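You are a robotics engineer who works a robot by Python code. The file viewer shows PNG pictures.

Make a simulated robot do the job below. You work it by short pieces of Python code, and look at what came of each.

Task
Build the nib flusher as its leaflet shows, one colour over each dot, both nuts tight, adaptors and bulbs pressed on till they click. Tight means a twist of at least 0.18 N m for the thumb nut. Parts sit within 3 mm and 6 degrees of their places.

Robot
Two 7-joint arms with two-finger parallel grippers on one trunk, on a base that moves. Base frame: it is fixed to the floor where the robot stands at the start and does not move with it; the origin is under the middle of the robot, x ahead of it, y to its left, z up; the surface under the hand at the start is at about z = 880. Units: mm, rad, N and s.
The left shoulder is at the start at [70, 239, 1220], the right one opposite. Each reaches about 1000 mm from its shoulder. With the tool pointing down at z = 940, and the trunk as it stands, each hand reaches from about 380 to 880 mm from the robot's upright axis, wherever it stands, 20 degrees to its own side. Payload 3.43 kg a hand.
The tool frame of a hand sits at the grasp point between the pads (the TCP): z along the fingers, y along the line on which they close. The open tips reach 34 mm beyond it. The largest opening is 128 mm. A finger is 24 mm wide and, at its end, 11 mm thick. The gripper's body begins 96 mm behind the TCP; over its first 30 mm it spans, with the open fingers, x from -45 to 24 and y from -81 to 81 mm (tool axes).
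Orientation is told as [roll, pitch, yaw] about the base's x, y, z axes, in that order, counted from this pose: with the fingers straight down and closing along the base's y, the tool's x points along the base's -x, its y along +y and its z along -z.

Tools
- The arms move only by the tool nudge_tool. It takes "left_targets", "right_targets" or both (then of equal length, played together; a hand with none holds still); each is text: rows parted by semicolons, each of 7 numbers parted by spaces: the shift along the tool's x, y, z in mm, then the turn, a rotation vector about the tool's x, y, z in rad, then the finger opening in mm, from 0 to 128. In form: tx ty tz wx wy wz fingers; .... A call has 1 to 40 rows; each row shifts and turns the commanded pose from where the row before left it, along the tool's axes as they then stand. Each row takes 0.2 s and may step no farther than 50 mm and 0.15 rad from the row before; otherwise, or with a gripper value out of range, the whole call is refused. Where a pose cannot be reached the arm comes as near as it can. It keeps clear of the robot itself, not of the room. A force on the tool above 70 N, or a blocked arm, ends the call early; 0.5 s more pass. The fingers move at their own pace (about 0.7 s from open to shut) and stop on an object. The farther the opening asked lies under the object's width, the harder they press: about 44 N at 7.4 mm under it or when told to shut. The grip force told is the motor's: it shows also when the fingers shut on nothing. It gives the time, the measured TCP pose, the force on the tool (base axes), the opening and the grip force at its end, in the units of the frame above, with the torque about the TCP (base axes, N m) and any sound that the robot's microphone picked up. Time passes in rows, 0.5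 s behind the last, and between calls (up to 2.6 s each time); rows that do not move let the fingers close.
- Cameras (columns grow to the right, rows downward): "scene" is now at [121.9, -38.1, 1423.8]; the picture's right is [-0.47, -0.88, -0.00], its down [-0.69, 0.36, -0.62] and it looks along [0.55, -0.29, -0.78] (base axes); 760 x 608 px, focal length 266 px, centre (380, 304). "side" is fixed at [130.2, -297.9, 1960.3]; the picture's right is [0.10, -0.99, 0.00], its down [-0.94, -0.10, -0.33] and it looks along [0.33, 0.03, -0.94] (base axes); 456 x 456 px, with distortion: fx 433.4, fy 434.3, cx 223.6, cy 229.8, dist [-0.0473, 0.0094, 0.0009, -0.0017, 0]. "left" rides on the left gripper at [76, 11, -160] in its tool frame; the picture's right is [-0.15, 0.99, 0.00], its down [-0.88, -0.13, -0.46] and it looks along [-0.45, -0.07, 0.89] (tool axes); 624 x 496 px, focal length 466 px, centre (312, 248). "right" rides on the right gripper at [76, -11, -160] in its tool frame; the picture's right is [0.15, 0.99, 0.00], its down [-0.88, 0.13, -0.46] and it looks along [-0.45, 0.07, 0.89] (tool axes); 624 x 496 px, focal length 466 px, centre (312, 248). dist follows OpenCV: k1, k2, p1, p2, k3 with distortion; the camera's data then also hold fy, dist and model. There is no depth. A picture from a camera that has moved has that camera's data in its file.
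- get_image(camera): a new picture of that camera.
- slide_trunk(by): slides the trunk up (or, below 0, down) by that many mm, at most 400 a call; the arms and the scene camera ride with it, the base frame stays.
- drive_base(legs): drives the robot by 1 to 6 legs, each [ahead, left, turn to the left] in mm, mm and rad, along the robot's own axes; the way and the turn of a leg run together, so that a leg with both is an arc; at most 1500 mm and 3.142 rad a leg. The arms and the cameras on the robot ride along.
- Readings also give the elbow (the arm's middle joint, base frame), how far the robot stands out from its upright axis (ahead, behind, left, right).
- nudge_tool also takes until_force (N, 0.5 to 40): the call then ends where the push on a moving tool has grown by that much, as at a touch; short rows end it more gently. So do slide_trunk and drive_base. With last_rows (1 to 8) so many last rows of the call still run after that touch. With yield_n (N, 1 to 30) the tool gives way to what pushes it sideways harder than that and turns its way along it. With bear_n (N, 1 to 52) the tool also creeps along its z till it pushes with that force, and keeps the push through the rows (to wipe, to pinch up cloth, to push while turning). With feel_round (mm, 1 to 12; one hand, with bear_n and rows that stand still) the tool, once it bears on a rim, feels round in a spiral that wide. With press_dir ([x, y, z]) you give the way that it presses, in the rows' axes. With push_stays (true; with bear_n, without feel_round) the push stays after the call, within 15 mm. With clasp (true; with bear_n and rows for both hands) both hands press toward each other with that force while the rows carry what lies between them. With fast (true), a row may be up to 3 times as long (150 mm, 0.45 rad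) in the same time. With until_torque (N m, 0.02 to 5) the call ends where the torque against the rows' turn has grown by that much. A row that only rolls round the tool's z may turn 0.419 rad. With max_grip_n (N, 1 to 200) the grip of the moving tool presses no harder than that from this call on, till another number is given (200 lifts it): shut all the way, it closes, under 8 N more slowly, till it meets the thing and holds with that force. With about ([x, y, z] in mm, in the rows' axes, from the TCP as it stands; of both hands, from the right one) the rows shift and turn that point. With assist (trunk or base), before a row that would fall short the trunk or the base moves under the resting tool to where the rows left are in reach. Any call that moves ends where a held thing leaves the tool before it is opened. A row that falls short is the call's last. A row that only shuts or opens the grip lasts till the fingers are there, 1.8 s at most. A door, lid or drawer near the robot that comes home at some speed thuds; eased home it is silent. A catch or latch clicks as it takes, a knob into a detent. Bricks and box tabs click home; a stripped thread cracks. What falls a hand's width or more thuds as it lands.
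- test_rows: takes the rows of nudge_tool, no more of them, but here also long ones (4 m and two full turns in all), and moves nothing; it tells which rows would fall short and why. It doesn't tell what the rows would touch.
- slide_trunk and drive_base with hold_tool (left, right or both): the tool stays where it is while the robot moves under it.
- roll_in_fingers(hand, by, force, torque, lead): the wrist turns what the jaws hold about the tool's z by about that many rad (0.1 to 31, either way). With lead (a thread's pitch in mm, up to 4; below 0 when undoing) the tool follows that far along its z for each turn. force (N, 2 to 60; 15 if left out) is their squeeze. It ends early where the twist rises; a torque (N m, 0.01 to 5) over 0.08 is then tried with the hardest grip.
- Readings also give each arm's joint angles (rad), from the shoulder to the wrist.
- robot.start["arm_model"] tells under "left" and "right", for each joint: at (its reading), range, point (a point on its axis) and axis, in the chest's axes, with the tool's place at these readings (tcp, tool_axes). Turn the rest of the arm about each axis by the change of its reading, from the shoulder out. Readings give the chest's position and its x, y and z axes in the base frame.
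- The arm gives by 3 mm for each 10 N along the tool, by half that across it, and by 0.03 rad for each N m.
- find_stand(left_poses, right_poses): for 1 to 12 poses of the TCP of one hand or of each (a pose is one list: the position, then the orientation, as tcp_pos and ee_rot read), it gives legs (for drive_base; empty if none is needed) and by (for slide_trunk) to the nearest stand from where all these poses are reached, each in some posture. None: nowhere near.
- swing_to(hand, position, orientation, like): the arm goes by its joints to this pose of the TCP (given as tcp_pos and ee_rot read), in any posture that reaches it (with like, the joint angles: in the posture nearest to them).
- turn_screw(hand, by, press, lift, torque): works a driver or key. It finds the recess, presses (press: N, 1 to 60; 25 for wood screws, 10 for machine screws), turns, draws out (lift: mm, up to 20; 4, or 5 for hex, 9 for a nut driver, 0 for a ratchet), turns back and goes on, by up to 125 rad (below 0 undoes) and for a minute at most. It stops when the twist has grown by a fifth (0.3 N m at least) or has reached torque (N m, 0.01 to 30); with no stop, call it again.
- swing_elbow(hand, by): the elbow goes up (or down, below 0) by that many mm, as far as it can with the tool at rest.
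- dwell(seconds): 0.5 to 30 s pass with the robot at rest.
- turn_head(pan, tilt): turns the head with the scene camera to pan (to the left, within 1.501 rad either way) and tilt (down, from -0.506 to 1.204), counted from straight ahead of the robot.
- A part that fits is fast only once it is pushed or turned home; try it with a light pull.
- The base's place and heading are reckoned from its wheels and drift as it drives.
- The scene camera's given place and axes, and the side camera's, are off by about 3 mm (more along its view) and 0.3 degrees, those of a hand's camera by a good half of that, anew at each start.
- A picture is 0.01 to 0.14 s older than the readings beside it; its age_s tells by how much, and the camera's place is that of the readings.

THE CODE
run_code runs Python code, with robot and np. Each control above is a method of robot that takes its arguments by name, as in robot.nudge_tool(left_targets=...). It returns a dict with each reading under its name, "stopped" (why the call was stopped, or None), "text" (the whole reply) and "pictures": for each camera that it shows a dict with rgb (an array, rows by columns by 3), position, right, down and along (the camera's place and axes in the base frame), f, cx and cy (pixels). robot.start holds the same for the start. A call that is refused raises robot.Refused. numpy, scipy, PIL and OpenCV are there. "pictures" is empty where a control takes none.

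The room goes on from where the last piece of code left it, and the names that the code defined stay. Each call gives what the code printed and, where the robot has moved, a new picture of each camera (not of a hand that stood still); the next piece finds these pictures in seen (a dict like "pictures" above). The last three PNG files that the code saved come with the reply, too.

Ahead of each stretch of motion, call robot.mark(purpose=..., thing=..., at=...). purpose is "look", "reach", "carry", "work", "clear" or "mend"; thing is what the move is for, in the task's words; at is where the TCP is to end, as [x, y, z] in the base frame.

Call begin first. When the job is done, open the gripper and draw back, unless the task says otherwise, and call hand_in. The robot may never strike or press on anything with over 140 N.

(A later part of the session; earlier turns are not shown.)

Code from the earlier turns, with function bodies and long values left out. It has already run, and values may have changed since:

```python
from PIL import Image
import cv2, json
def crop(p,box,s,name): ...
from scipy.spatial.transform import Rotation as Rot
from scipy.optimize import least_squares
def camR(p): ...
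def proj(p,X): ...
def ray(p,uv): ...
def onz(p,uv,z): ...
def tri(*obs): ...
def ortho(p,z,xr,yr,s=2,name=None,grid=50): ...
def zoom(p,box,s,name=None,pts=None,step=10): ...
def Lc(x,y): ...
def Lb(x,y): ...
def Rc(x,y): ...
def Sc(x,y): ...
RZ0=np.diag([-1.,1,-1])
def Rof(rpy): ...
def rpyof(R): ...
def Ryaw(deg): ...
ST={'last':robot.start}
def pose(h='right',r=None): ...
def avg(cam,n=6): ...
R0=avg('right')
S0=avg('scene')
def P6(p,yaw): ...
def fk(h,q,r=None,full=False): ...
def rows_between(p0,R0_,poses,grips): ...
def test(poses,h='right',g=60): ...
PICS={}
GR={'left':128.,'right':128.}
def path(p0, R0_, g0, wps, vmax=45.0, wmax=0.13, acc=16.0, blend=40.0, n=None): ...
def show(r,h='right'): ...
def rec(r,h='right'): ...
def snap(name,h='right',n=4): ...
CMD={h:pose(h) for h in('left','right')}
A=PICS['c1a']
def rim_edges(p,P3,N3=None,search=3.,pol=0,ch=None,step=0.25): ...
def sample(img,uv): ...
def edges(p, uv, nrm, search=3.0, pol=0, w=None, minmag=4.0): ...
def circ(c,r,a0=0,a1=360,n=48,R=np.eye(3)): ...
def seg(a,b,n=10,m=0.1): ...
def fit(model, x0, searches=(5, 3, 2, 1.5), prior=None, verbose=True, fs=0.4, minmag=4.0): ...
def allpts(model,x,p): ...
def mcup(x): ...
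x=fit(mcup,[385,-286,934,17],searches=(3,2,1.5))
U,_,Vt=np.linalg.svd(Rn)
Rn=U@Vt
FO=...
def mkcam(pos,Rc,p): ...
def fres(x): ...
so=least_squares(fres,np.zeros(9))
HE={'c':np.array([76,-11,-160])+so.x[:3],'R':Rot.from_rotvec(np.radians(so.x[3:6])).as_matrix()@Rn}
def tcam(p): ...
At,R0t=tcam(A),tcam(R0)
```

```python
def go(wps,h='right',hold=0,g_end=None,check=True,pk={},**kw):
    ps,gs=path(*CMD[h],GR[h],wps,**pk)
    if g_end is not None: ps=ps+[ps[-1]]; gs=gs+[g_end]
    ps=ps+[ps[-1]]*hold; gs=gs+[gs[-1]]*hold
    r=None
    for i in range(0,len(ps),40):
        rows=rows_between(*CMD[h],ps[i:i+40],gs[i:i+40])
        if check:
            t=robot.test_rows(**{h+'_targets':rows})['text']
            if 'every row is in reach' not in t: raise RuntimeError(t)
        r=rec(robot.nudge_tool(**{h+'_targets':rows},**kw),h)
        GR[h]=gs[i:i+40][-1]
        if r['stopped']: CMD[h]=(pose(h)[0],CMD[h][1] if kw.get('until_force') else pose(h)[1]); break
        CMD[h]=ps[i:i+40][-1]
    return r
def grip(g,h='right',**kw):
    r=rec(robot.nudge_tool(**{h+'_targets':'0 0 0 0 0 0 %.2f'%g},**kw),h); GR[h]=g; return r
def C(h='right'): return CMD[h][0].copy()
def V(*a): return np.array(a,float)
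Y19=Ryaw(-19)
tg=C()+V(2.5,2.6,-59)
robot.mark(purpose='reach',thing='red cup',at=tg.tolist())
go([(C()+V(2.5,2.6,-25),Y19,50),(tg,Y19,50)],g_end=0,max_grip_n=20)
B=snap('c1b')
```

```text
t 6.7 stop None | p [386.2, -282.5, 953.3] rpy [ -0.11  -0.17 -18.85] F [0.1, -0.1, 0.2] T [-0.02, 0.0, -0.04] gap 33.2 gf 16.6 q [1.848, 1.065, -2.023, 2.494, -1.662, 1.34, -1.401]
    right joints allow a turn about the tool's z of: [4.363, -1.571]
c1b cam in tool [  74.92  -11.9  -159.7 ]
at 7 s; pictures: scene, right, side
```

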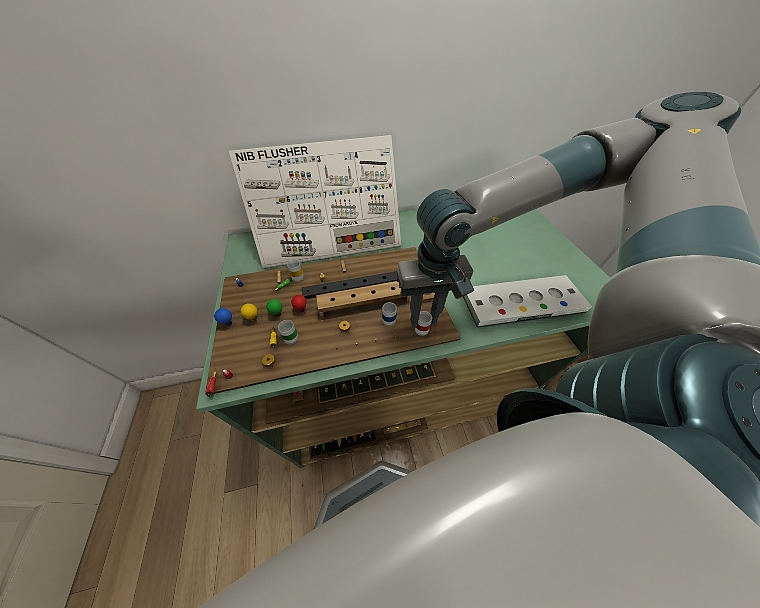

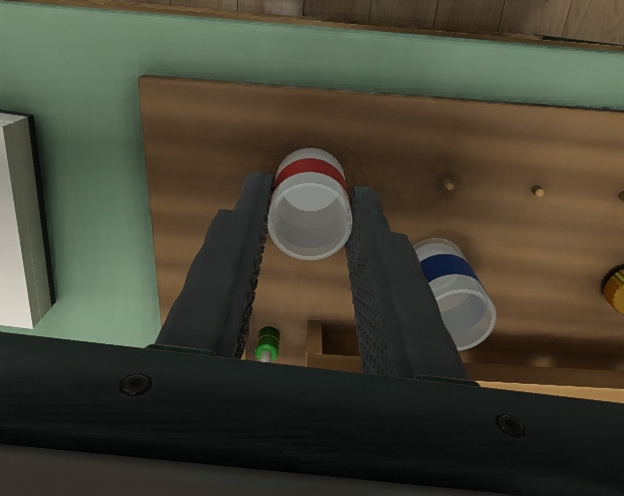

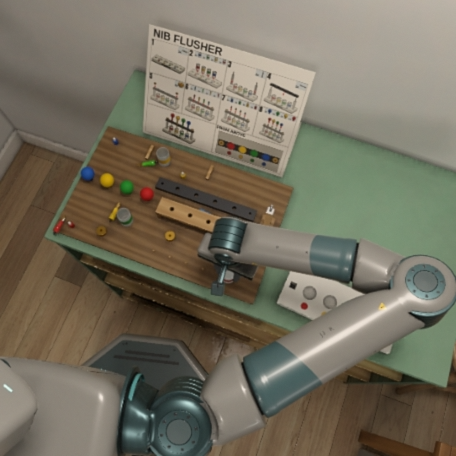

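```python
for p in (R0,A,B): print(p['position'],p['tcp'],fk('right',p.get('q',robot.start['right_joint angles']))[0], np.degrees(Rot.from_matrix(camR(p).T@Rn@RZ0).as_euler('xyz')))
zoom(B,(0,60,200,340),4,'a.png'); zoom(B,(230,130,400,290),6,'b.png')
```

```text
[ 292.2 -447.2 1390.5] [ 367.4 -433.5 1230.2] [ 361.59 -429.46 1233.74] [0.07 0.13 0.05]
[ 307.6 -272.8 1171.2] [ 382.5 -285.9 1009.3] [ 379.17 -283.58 1012.39] [ -0.02   0.1  -18.73]
[ 311.1 -269.1 1112.8] [ 386.2 -282.5  953.3] [ 383.23 -280.5   955.04] [ -0.15  -0.16 -18.74]
at 7 s; pictures: a.png, b.png
```

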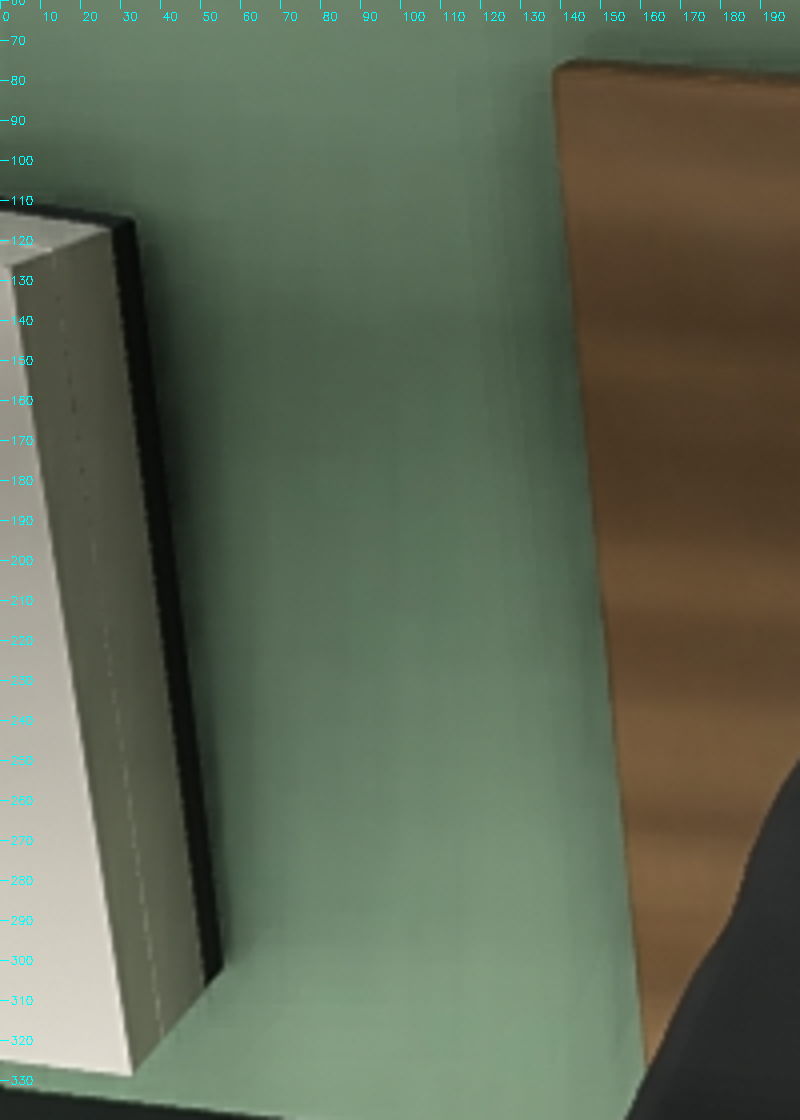

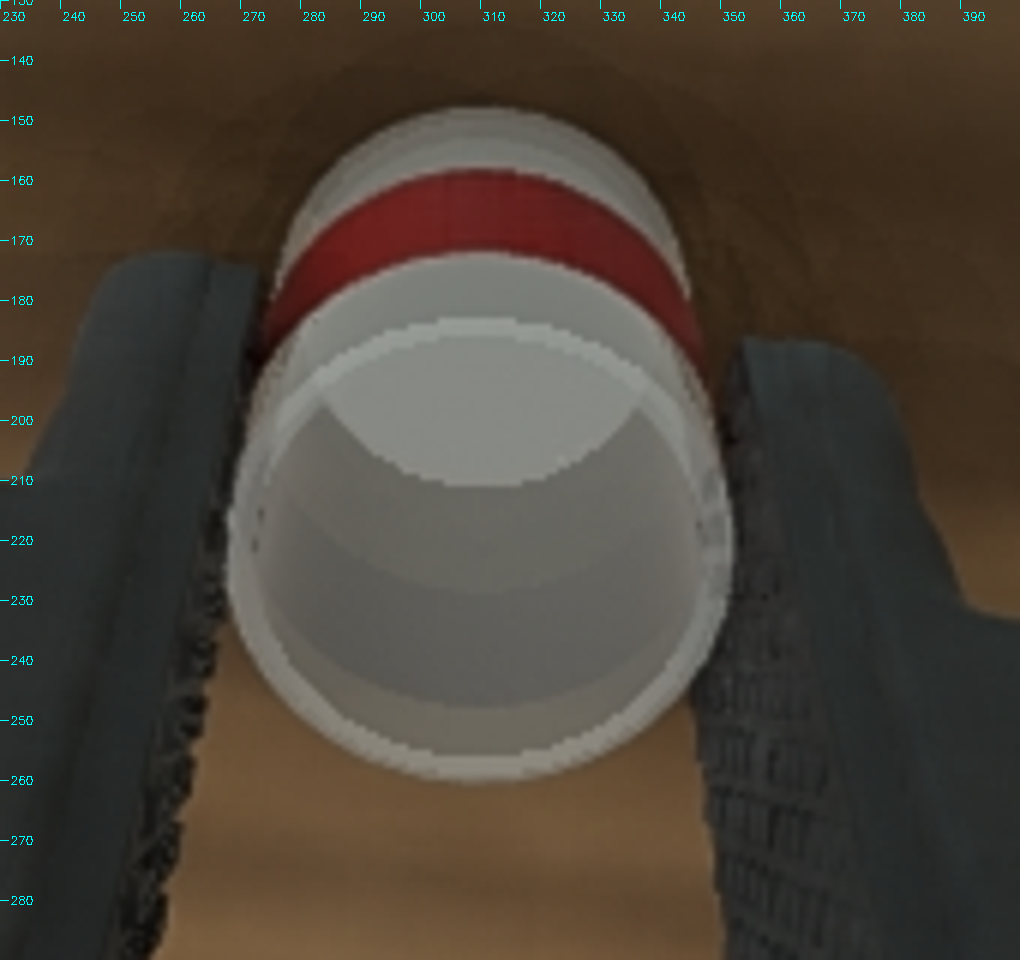

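```python
def Rz(d): return Rot.from_euler('z',d,degrees=True).as_matrix()
def poly(pts,n=8,m=0.12):
    o=[seg(pts[i],pts[(i+1)%len(pts)],n,m) for i in range(len(pts))]
    return np.concatenate([a for a,b in o]),np.concatenate([b for a,b in o])
def sq(c,hx,hy): return [V(*c)+V(sx*hx,sy*hy,0) for sx,sy in((1,1),(-1,1),(-1,-1),(1,-1))]
def basecurves(g):
    pitch,so_,L,W,rw,dd,rd,sw=g; o=[]
    for k in range(4):
        y=(1.5-k)*pitch; o.append(circ((0,y,0),rw,n=28)); o.append(circ((-dd,y,0),rd,n=16))
    for s in(1,-1): o.append(poly(sq((0,s*so_,0),sw/2,sw/2),5,0.2))
    c=sq((0,0,0),W/2,L/2); o+=[seg(c[0],c[1],14),seg(c[2],c[3],14),seg(c[3],c[0],30,0.03)]
    return np.concatenate([a for a,b in o]),np.concatenate([b for a,b in o])
def place(PT,c,R): return PT[0]@R.T+np.array(c),PT[1]@R.T
def mbase(x): 
    PT=place(basecurves(x[4:]),x[:3],Rz(x[3])); return [(p,PT,0) for p in (R0,A,B)]
xb=fit(mbase,[335.5,-564.5,910.7,-19.2,55,125,290,110,17.5,36,8.5,16.4],searches=(5,3,2,1.5),minmag=8)
zoom(R0,(0,0,360,180),4,'a.png',allpts(mbase,xb,R0))
def toolpic(p): return mkcam(HE['c'],HE['R'],p)
Bt=toolpic(B)
def mcupT(x): return [(Bt,circ(x[:3],17.0),0)]
print(onz(Bt,(310,221.5),14))
x=fit(mcupT,onz(Bt,(310,221.5),14),searches=(1.5,1.5))
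zoom(Bt,(230,130,400,290),6,'b.png',np.r_[allpts(mcupT,x,Bt),circ(x+V(0,0,50),17)[0]])
```

```text
fit [ 336.11 -564.43  910.23  -19.15   53.98  124.41  289.74  109.83   17.53   35.86    8.76   16.46] n 247 mad 0.117 sd [0.03 0.03 0.08 0.02 0.02 0.05 0.08 0.09 0.02 0.05 0.03 0.07]
[ 0.89  0.01 14.  ]
fit [ 0.86 -0.01 12.34] n 46 mad 0.178 sd [0.1  0.04 0.23]
at 7 s; pictures: a.png, b.png
```

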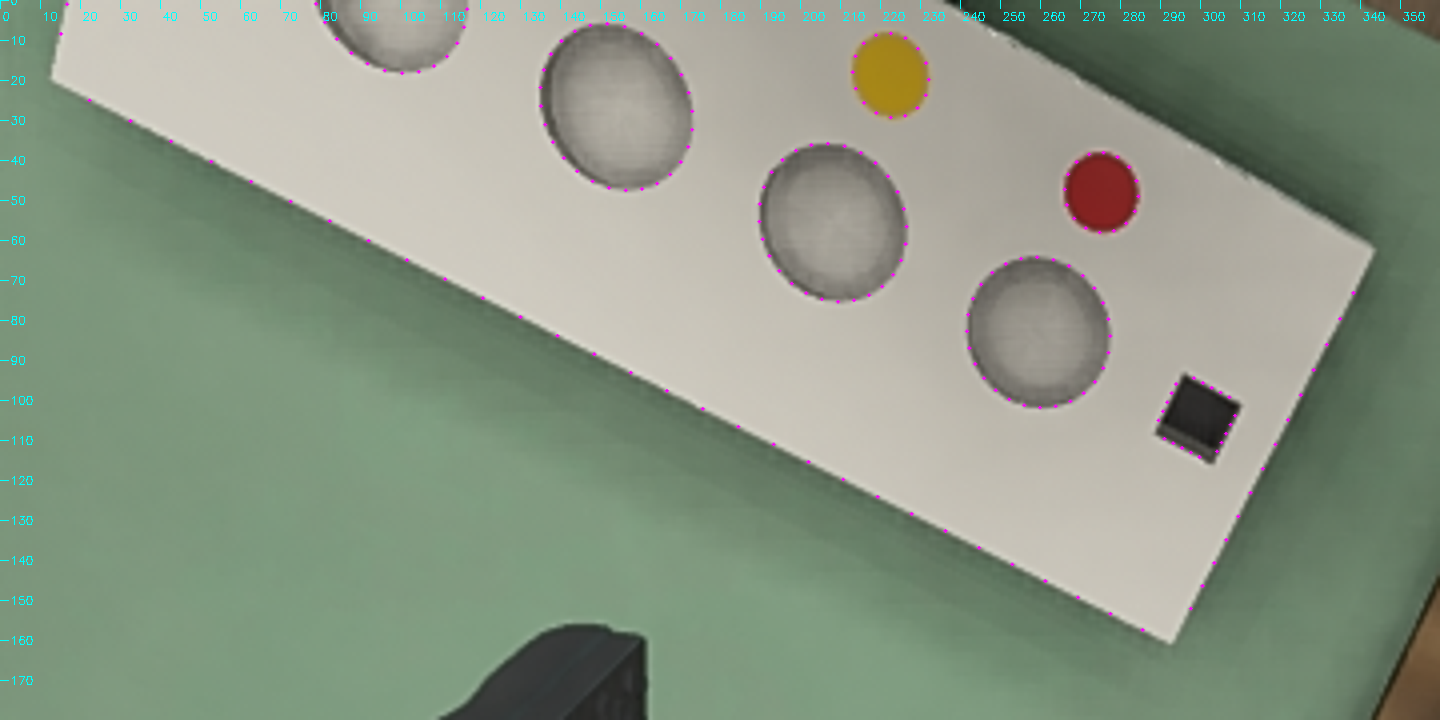

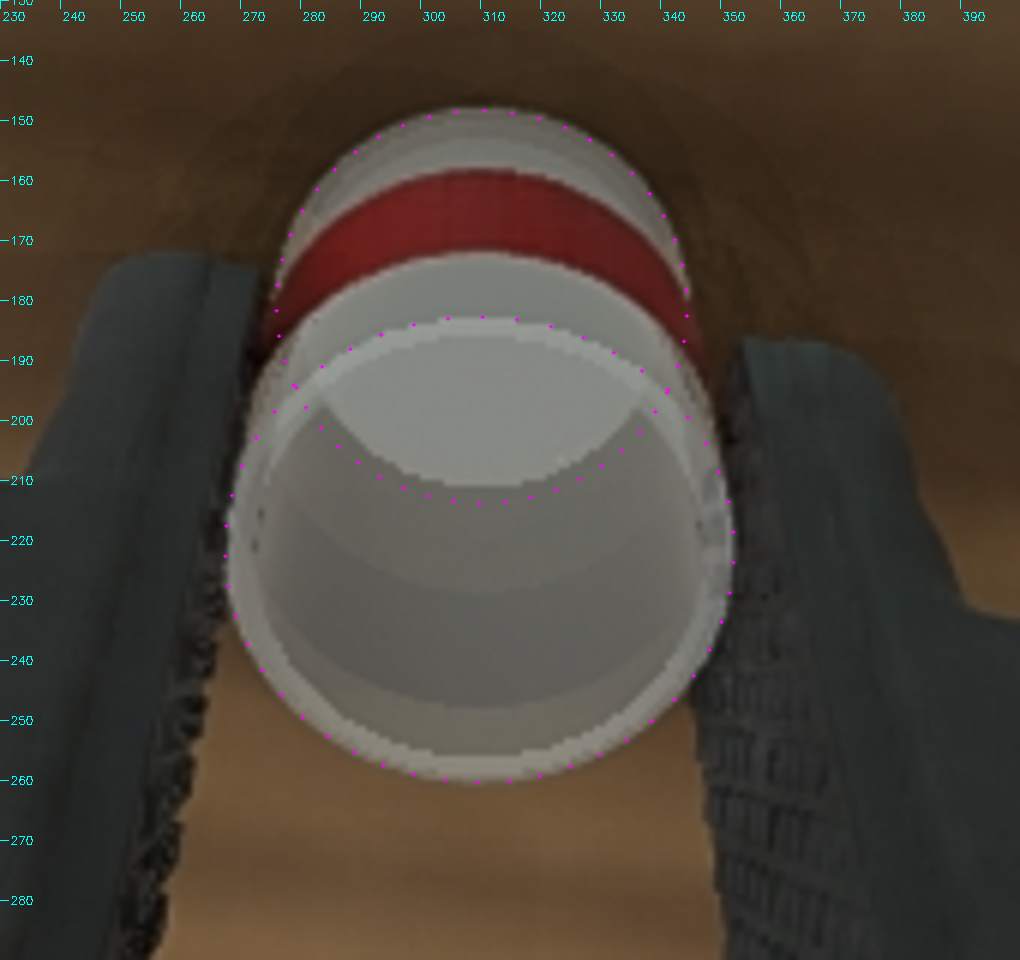

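```python
CN={'c':V(75.6,-11.8,-160.3),'R':Rn}
def tp(p):
    Rt=camR(p).T@CN['R']; return np.asarray(p['position'])-Rt@CN['c'],Rt
def wc(p):
    t,Rt=tp(p); return mkcam(t+Rt@HE['c'],HE['R']@Rt.T,p)
GB=[54,124.6,290,110,17.5,36,8.75,16.5]
def wellpos(xb,k): return V(*xb[:3])+Rz(xb[3])@V(0,(1.5-k)*54,0)
Ws=[wc(p) for p in (R0,A,B)]
def mbase(x): 
    PT=place(basecurves(x[4:]),x[:3],Rz(x[3])); return [(p,PT,0) for p in Ws]
xb=fit(mbase,xb+np.r_[-0.3,2,-1.7,np.zeros(9)],searches=(3,2,1.5),minmag=8)
t,Rt=tp(B); OFF=C()-t; print('tcp',t,'cmd-true',OFF)
cupT=V(0.86,0,62.3)
tg=wellpos(xb,0)-Y19@cupT+V(0,0,12)+OFF; print(tg)
robot.mark(purpose='carry',thing='red cup',at=(tg-V(0,0,20)).tolist())
go([(C()+V(0,0,55),Y19,0),(tg+V(0,0,22),Y19,0),(tg,Y19,0)])
Cc=snap('c1c')
```

```text
fit [ 334.66 -563.03  908.16  -19.27   54.01  124.86  290.33  109.88   17.55   36.01    8.77   16.43] n 247 mad 0.093 sd [0.02 0.03 0.06 0.01 0.02 0.04 0.07 0.07 0.02 0.04 0.03 0.04]
tcp [ 386.78 -282.74  952.69] cmd-true [ 0.72 -0.66 -1.69]
[ 362.92 -487.5   980.78]
t 9.3 stop None | p [361.5, -490.2, 979.3] rpy [ -0.11  -0.11 -18.85] F [-0.8, 0.3, -0.5] T [0.02, 0.01, 0.05] gap 33.2 gf 17.1 q [1.944, 1.646, -1.934, 2.302, -1.588, 1.595, -2.152]
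    right joints allow a turn about the tool's z of: [5.061, -0.698]
c1c cam in tool [  77.43  -10.91 -161.13]
at 9 s; pictures: scene, right, side
```

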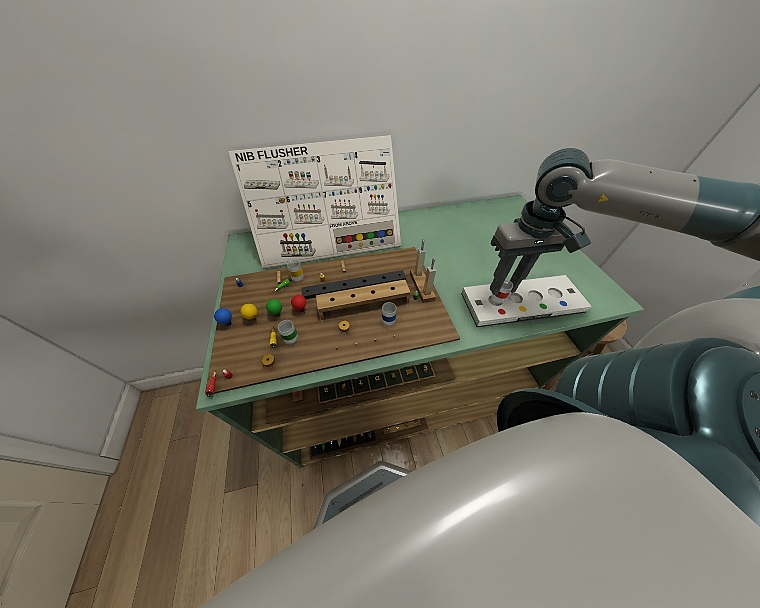

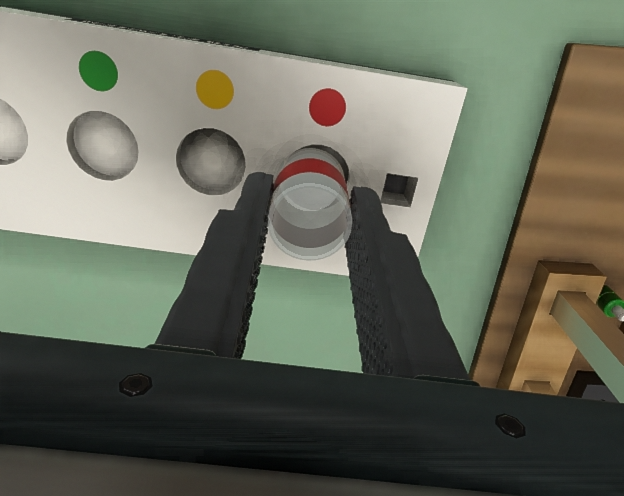

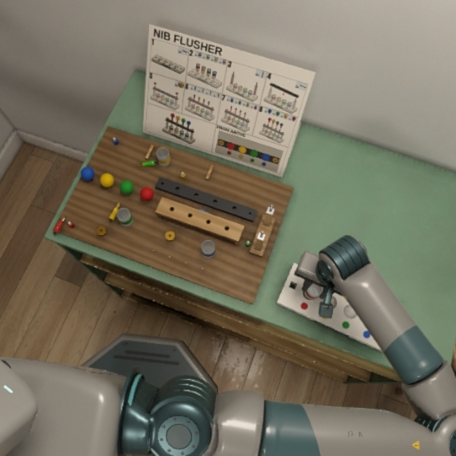

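```python
def gmask(p,extra=[]):
    c=toolpic(p); m=np.ones((496,624),np.uint8); g=p['gap']/2
    def hull(P):
        h=cv2.convexHull(np.clip(proj(c,np.array(P,float)),-3000,3000).astype(np.int32)); cv2.fillConvexPoly(m,h,0)
    for s in(1,-1):
        hull([(x,s*(g+y),z) for x in(-13,13) for y,z in((-1,35),(13,35),(14,0),(-1,0))])
        hull([(x,s*(g+y),z) for x in(-14,14) for y,z in((-1,4),(19,4),(21,-96),(-1,-96))])
    cv2.fillConvexPoly(m,np.array([(0,328),(624,399),(624,496),(0,496)],np.int32),0)
    for e in extra: hull(e)
    return cv2.erode(m,np.ones((5,5),np.uint8))>0
def cyl(c,r,z0,z1): return np.r_[circ((c[0],c[1],z0),r,n=16)[0],circ((c[0],c[1],z1),r,n=16)[0]]
GB=[54,125,290.2,110,17.55,36,8.77,16.45]
def fitbase(p,x0,extra=[],wextra=[],six=False,**kw):
    w=wc(p); w['mask']=gmask(p,extra)
    mk=w['mask'].astype(np.uint8)
    for e in wextra: cv2.fillConvexPoly(mk,cv2.convexHull(np.clip(proj(w,e),-3000,3000).astype(np.int32)),0)
    w['mask']=cv2.erode(mk,np.ones((3,3),np.uint8))>0
    BC=basecurves(GB)
    if six: m=lambda x:[(w,place(BC,x[:3],Rot.from_euler('zyx',x[3:6],degrees=True).as_matrix()),0)]; x0=np.r_[x0[:4],0,0]
    else: m=lambda x:[(w,place(BC,x[:3],Rz(x[3])),0)]; x0=x0[:4]
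    x=fit(m,x0,minmag=8,**kw); ST['fitpts']=(w,allpts(m,x,w)); return x
x6=fitbase(Cc,xb,[cyl((0.9,0),18,12,63)],six=True)
x4=fitbase(Cc,xb,[cyl((0.9,0),18,12,63)])
t,Rt=tp(Cc); print(t,np.degrees(rpyof(Rt)),C()-t)
print('well-cup',wellpos(x4,0)-(t+Rt@cupT))
zoom(ST['fitpts'][0],(0,0,480,300),3,'a.png',np.r_[ST['fitpts'][1],circ(t+Rt@cupT,17)[0],circ(t+Rt@(cupT-V(0,0,50)),17)[0]],step=20)
```

```text
fit [ 334.29 -562.66  908.35  -19.17    0.34   -0.01] n 151 mad 0.169 sd [0.02 0.03 0.06 0.02 0.08 0.05]
fit [ 334.28 -562.7   908.27  -19.14] n 151 mad 0.151 sd [0.02 0.02 0.05 0.02]
[ 359.99 -488.7   980.09] [ -0.17  -0.1  -18.69] [2.93 1.2  0.69]
well-cup [ 1.62  2.45 -9.52]
at 9 s; pictures: a.png
```

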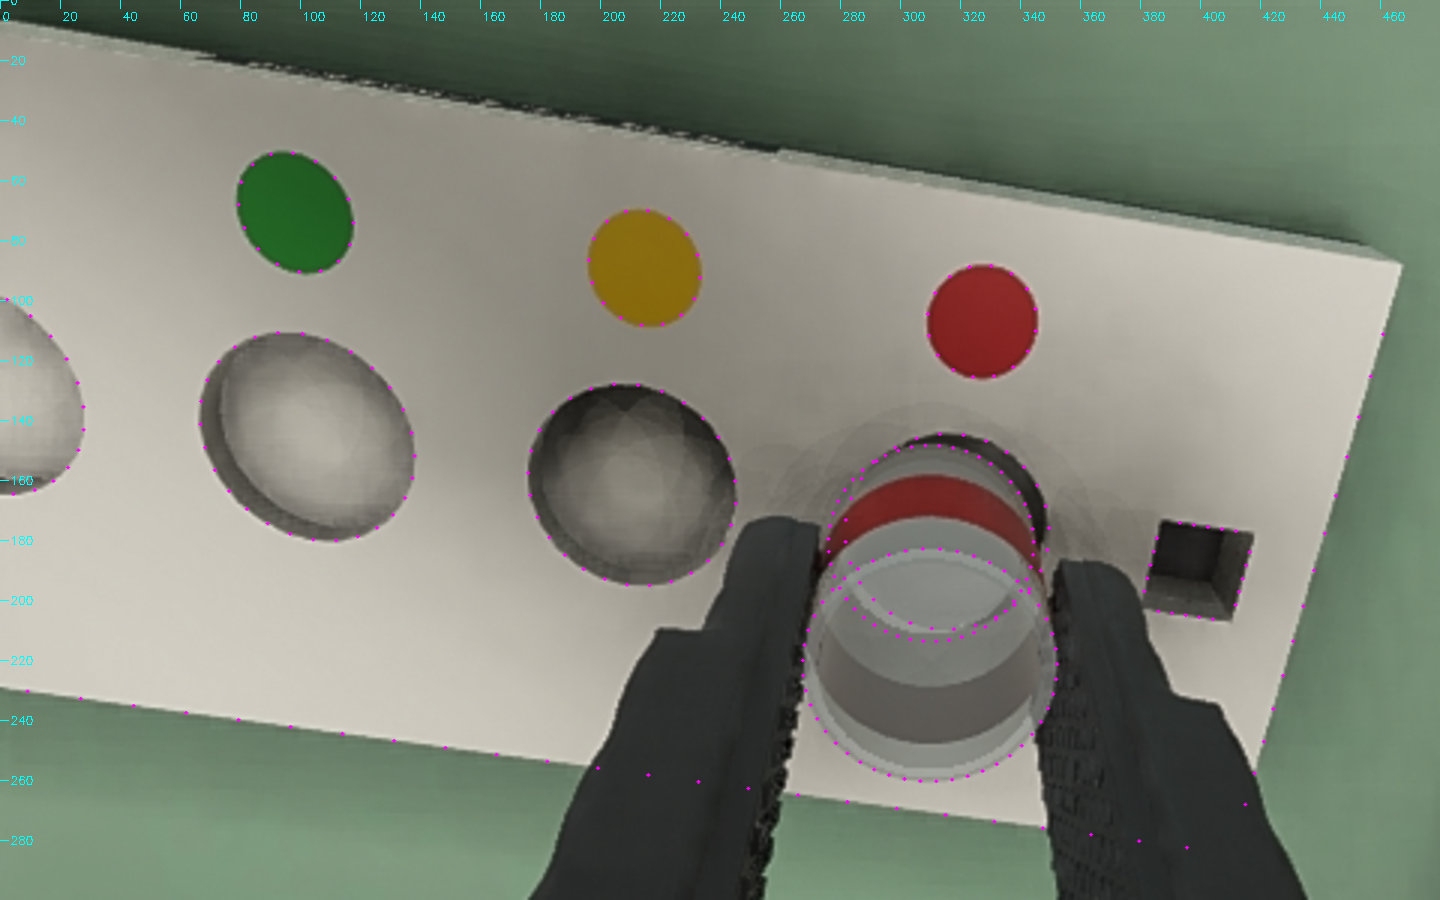

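```python
go([(C()+V(1.62,2.45,-7.5),Y19,0)])
D=snap('c1d')
x4=fitbase(D,x4,[cyl((0.9,0),18,12,63)],searches=(3,2,1.5))
t,Rt=tp(D); print(t,np.degrees(rpyof(Rt)),C()-t)
print('well-cup',wellpos(x4,0)-(t+Rt@cupT))
```

```text
t 10.0 stop None | p [362.5, -487.6, 974.1] rpy [ -0.11  -0.11 -18.85] F [0.2, -0.1, -1.1] T [0.0, 0.02, -0.04] gap 33.2 gf 16.4 q [1.934, 1.641, -1.941, 2.304, -1.599, 1.581, -2.145]
    right joints allow a turn about the tool's z of: [5.061, -0.873]
c1d cam in tool [  76.63  -11.38 -160.83]
fit [ 334.47 -562.49  907.6   -19.24] n 140 mad 0.149 sd [0.02 0.02 0.05 0.02]
[ 361.34 -486.88  974.48] [ -0.18  -0.01 -18.79] [ 3.2   1.83 -1.2 ]
well-cup [ 0.69  0.78 -4.59]
at 10 s; pictures: scene, right, side
```

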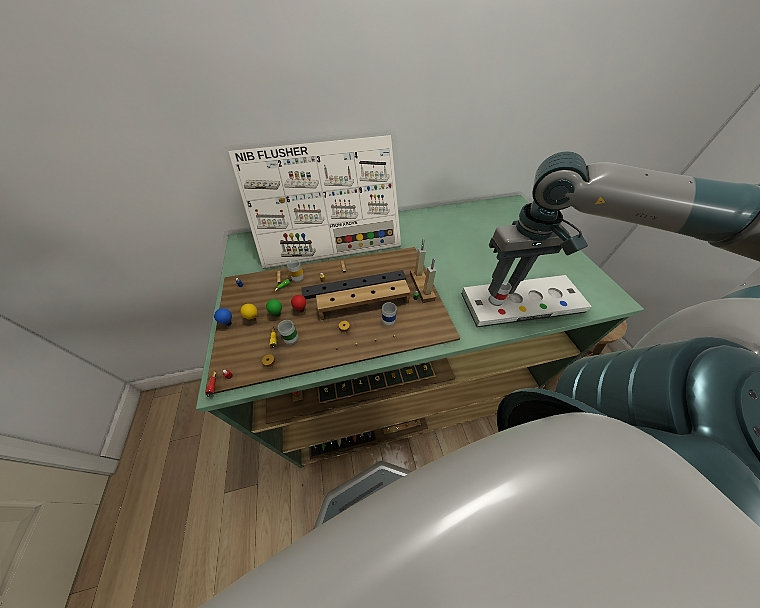

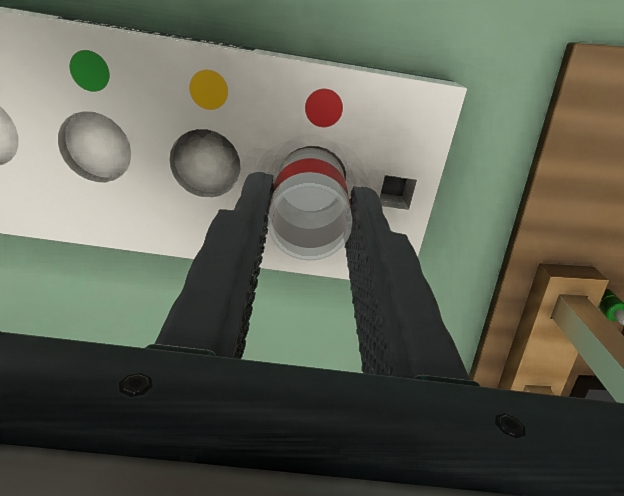

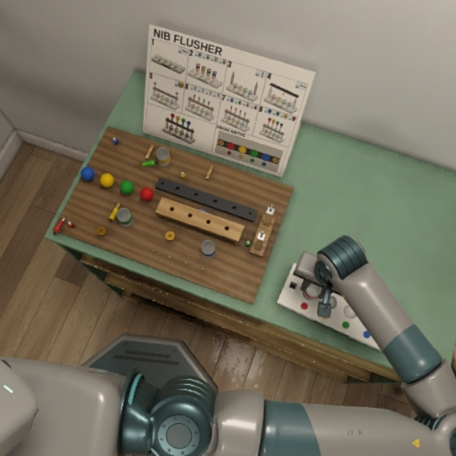

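```python
D2=snap('c1d2'); print(D['position'],D2['position'],seen['right']['position'])
x4=fitbase(D2,x4,[cyl((0.9,0),18,12,63)],searches=(2,1.5))
t,Rt=tp(D2); print(t,np.degrees(rpyof(Rt)),C()-t)
print('well-cup',wellpos(x4,0)-(t+Rt@cupT))
```

```text
c1d2 cam in tool [  76.63  -11.38 -160.83]
[ 286.1 -473.2 1134.8] [ 286.1 -473.2 1134.8] [ 286.1 -473.2 1134.8]
fit [ 334.48 -562.5   907.59  -19.24] n 140 mad 0.145 sd [0.02 0.02 0.05 0.02]
[ 361.34 -486.88  974.48] [ -0.18  -0.01 -18.79] [ 3.2   1.83 -1.2 ]
well-cup [ 0.69  0.78 -4.59]
at 10 s; pictures: none, as the robot has not moved
```

```python
def steps(ds,g=None,h='right',R=None,**kw):
    # plain rows of world shifts
    p,R_=CMD[h]; ps=[]
    for d in ds: p=p+np.array(d,float); ps.append((p,R_))
    g=GR[h] if g is None else g
    gs=list(g) if hasattr(g,'__len__') else [g]*len(ps)
    r=rec(robot.nudge_tool(**{h+'_targets':rows_between(*CMD[h],ps,gs)},**kw),h); GR[h]=gs[-1]
    if r['stopped'] or 'bear_n' in kw or 'yield_n' in kw: CMD[h]=(pose(h)[0],R_)
    else: CMD[h]=ps[-1]
    return r
r=steps([(0.7,0.8,-1.5)]+[(0,0,-3)]*6,until_force=5)
E=snap('c1e'); x4=fitbase(E,x4,[cyl((0.9,0),18,12,63)],searches=(3,2,1.5))
t,Rt=tp(E); print(t,np.degrees(rpyof(Rt)),C()-t)
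print('well-cup',wellpos(x4,0)-(t+Rt@cupT))
```

```text
t 11.6 stop stopped in row 5 (right hand): the force on the tool changed by as much as was asked; the commanded pose now lies on the row's line, as far along as the tool got | p [363.6, -485.2, 967.9] rpy [ -0.23  -0.11 -18.85] F [-0.8, -2.3, -0.1] T [-0.08, -0.01, 0.0] gap 33.2 gf 16.7 q [1.915, 1.632, -1.948, 2.304, -1.614, 1.562, -2.138]
    right joints allow a turn about the tool's z of: [5.061, -0.873] | stopped in row 5 (right hand): the force on the tool changed by as much as was asked; the commanded pose now lies on the row's line, as far along as the tool got
c1e cam in tool [  76.03  -12.23 -160.6 ]
fit [ 334.94 -563.15  908.46  -19.3 ] n 138 mad 0.175 sd [0.03 0.03 0.06 0.02]
[ 363.03 -485.8   968.22] [ -0.34  -0.14 -18.87] [ 0.57  0.6  -0.32]
well-cup [-0.53 -0.78  2.54]
at 12 s; pictures: scene, right, side
```

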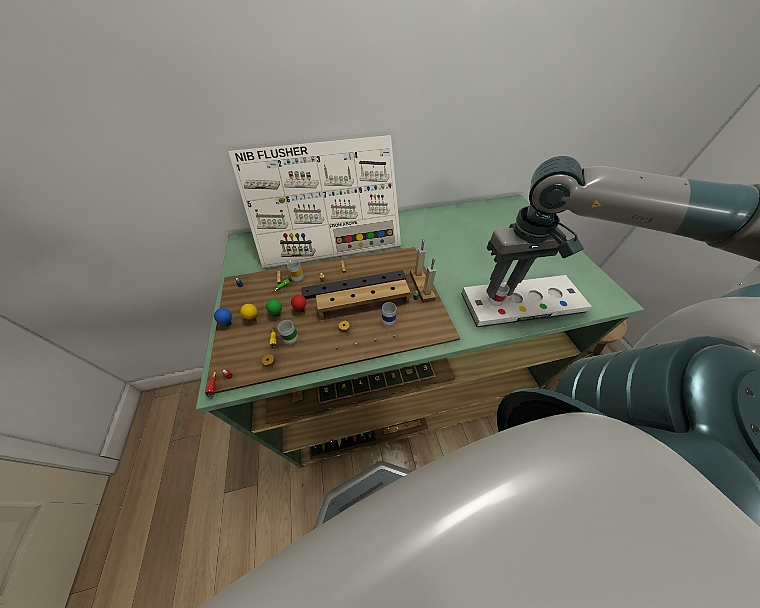

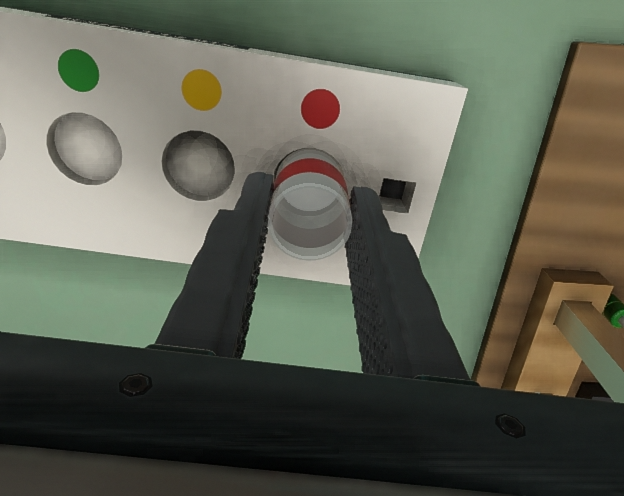

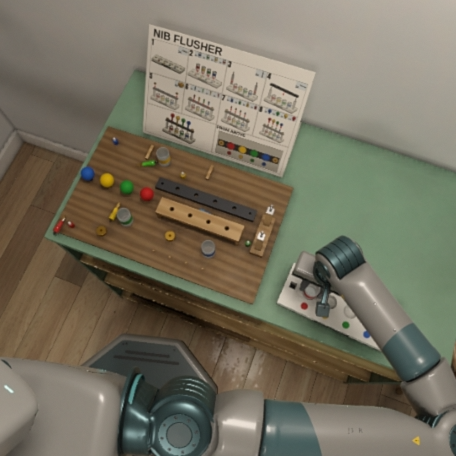

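```python
r=steps([(-0.5,-0.8,-1.5)]+[(0,0,-2.5)]*4,until_force=7)
E=snap('c1f'); x4=fitbase(E,x4,[cyl((0.9,0),18,12,63)],searches=(3,2,1.5))
t,Rt=tp(E); print(t,np.degrees(rpyof(Rt)),C()-t)
print('well-cup',wellpos(x4,0)-(t+Rt@cupT))
Et=toolpic(E); print(fit(lambda x:[(Et,circ(x[:3],17.0),0)],[0.86,0,12.3],searches=(1.5,1.5)))
```

```text
t 12.8 stop stopped in row 3 (right hand): the force on the tool changed by as much as was asked; the commanded pose now lies on the row's line, as far along as the tool got | p [363.6, -485.3, 967.9] rpy [ -0.23  -0.11 -18.85] F [-0.1, -1.5, 0.3] T [-0.11, 0.02, -0.02] gap 33.2 gf 17.1 q [1.909, 1.634, -1.943, 2.304, -1.613, 1.56, -2.138]
    right joints allow a turn about the tool's z of: [5.061, -0.873] | stopped in row 3 (right hand): the force on the tool changed by as much as was asked; the commanded pose now lies on the row's line, as far along as the tool got
c1f cam in tool [  76.12  -12.26 -160.5 ]
fit [ 334.85 -563.16  908.38  -19.3 ] n 138 mad 0.169 sd [0.03 0.03 0.06 0.02]
[ 362.94 -485.85  968.12] [ -0.32  -0.14 -18.87] [ 0.66  0.55 -0.22]
well-cup [-0.54 -0.77  2.56]
fit [ 0.81 -0.06 12.12] n 43 mad 0.115 sd [0.07 0.03 0.15]
[ 0.81 -0.06 12.12]
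at 13 s; pictures: scene, side
```

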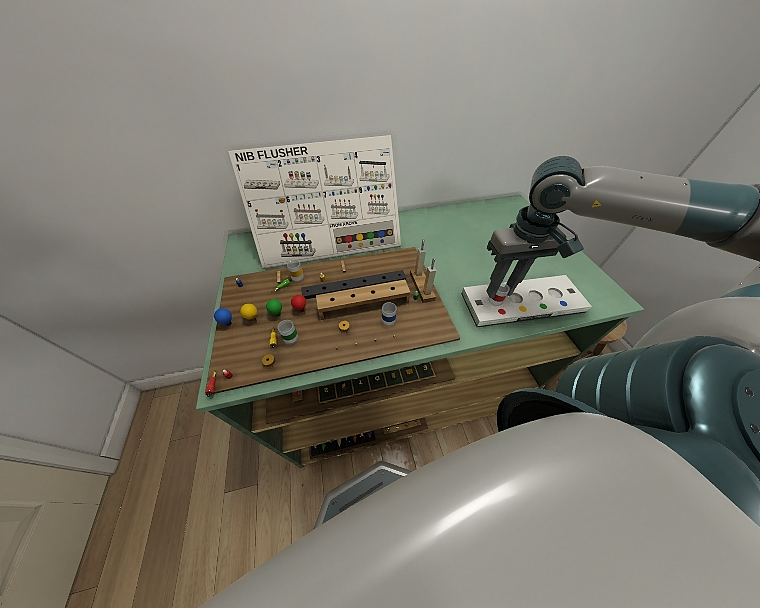

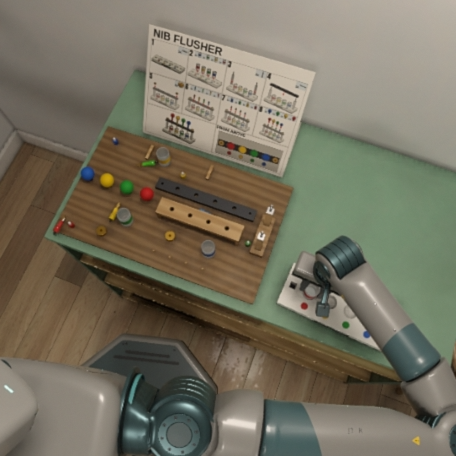

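```python
w=wc(Cc); x4c=V(334.28,-562.7,908.27,-19.14)
zoom(w,(55,100,155,190),10,'a.png',np.r_[circ(wellpos(x4c,2)-V(0,0,6),17.5,n=40)[0]])
we=wc(E)
zoom(we,(240,130,400,280),7,'b.png',np.r_[circ(wellpos(x4,0),17.5,n=40)[0]])
print(tri((wc(A),(180,70.5)),(wc(R0),Rc(399,6)),(wc(B),(138.3,77.5)),(wc(Cc),(566.3,43.5))))
zoom(w,(540,20,624,100),8,'c.png')
```

```text
(array([ 323.23, -351.28,  884.48]), [[-0.3, -0.5], [-0.7, -0.2], [0.5, -2.0], [1.0, 2.3]])
at 13 s; pictures: a.png, b.png, c.png
```

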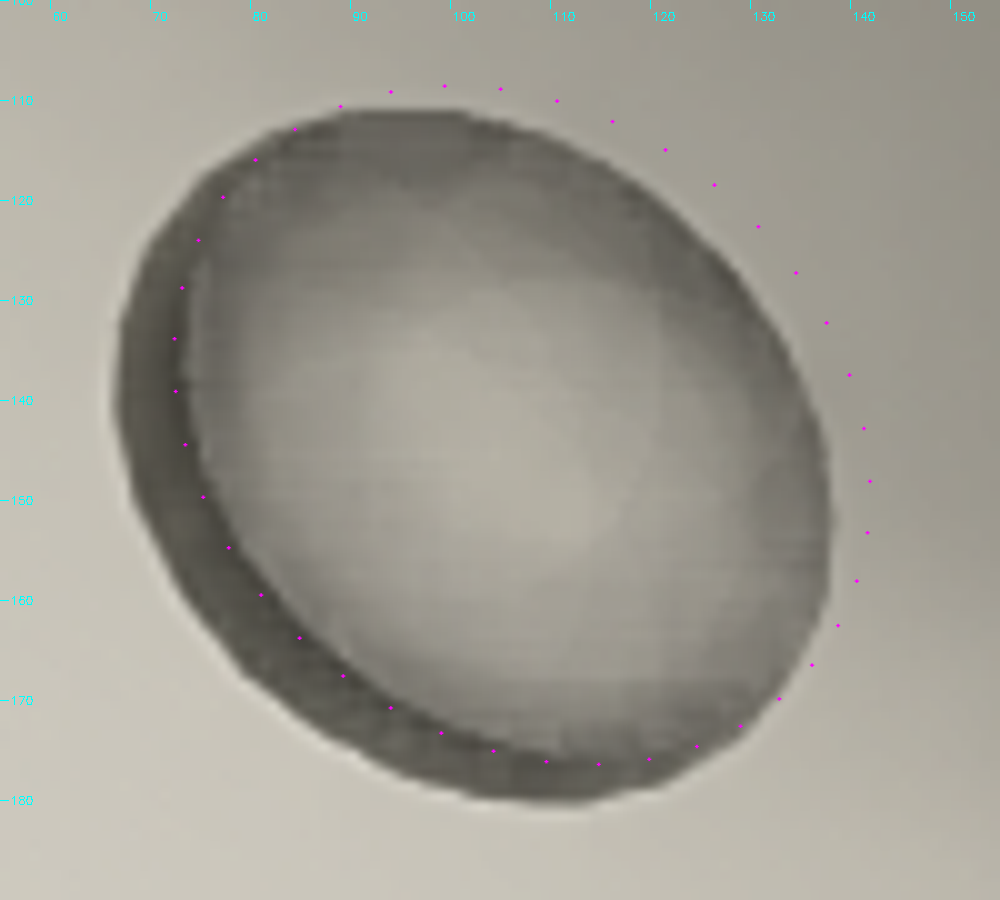

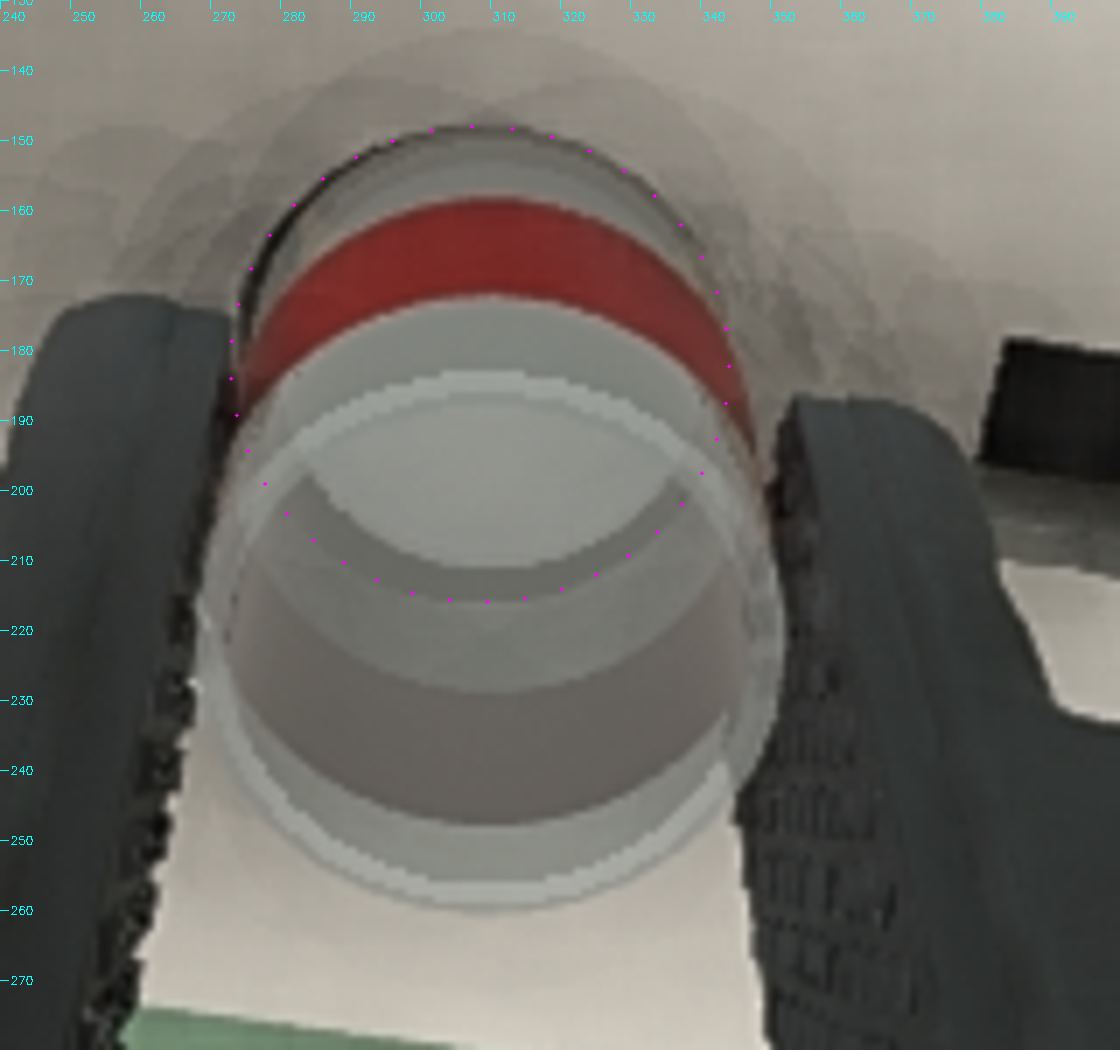

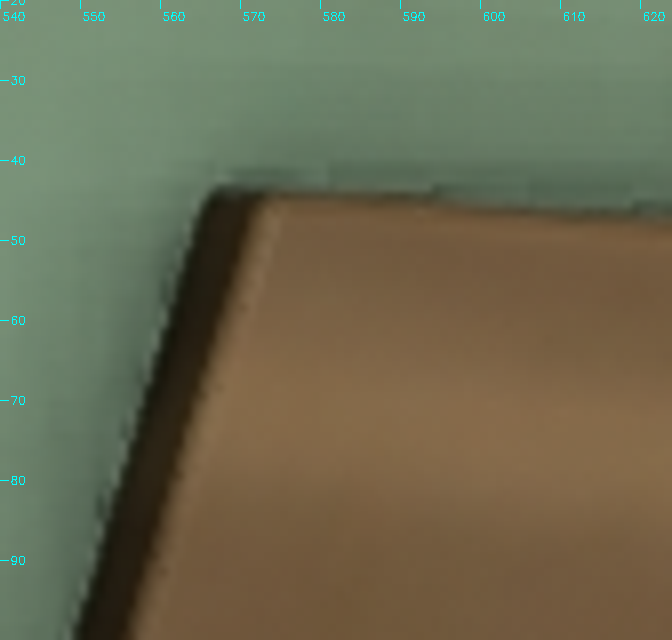

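```python
wa,wb,wr=wc(A),wc(B),wc(R0)
print('board top corner',tri((wa,(180,71.5)),(wb,(138.3,78.5)),(wc(Cc),(571.7,44.3))))
print('pegs',tri((wa,(429.5,159.8)),(wb,(450,186)),(wr,Rc(826,383))))
S1=avg('scene',8)
zoom(S1,(480,270,530,320),18,'a.png',step=5); zoom(S0,(400,300,450,345),18,'b.png',step=5)
im=np.hstack([zoom(p,(265,135,355,215),6,step=10) for p in (B,D,E)]); Image.fromarray(im).save('c.png')
```

```text
board top corner (array([ 323.54, -350.64,  887.4 ]), [[-0.4, -0.6], [-0.0, -1.7], [-0.2, 2.3]])
pegs (array([ 399.36, -215.38,  893.17]), [[0.0, -0.2], [-0.3, -0.1], [0.1, 0.2]])
at 13 s; pictures: a.png, b.png, c.png
```

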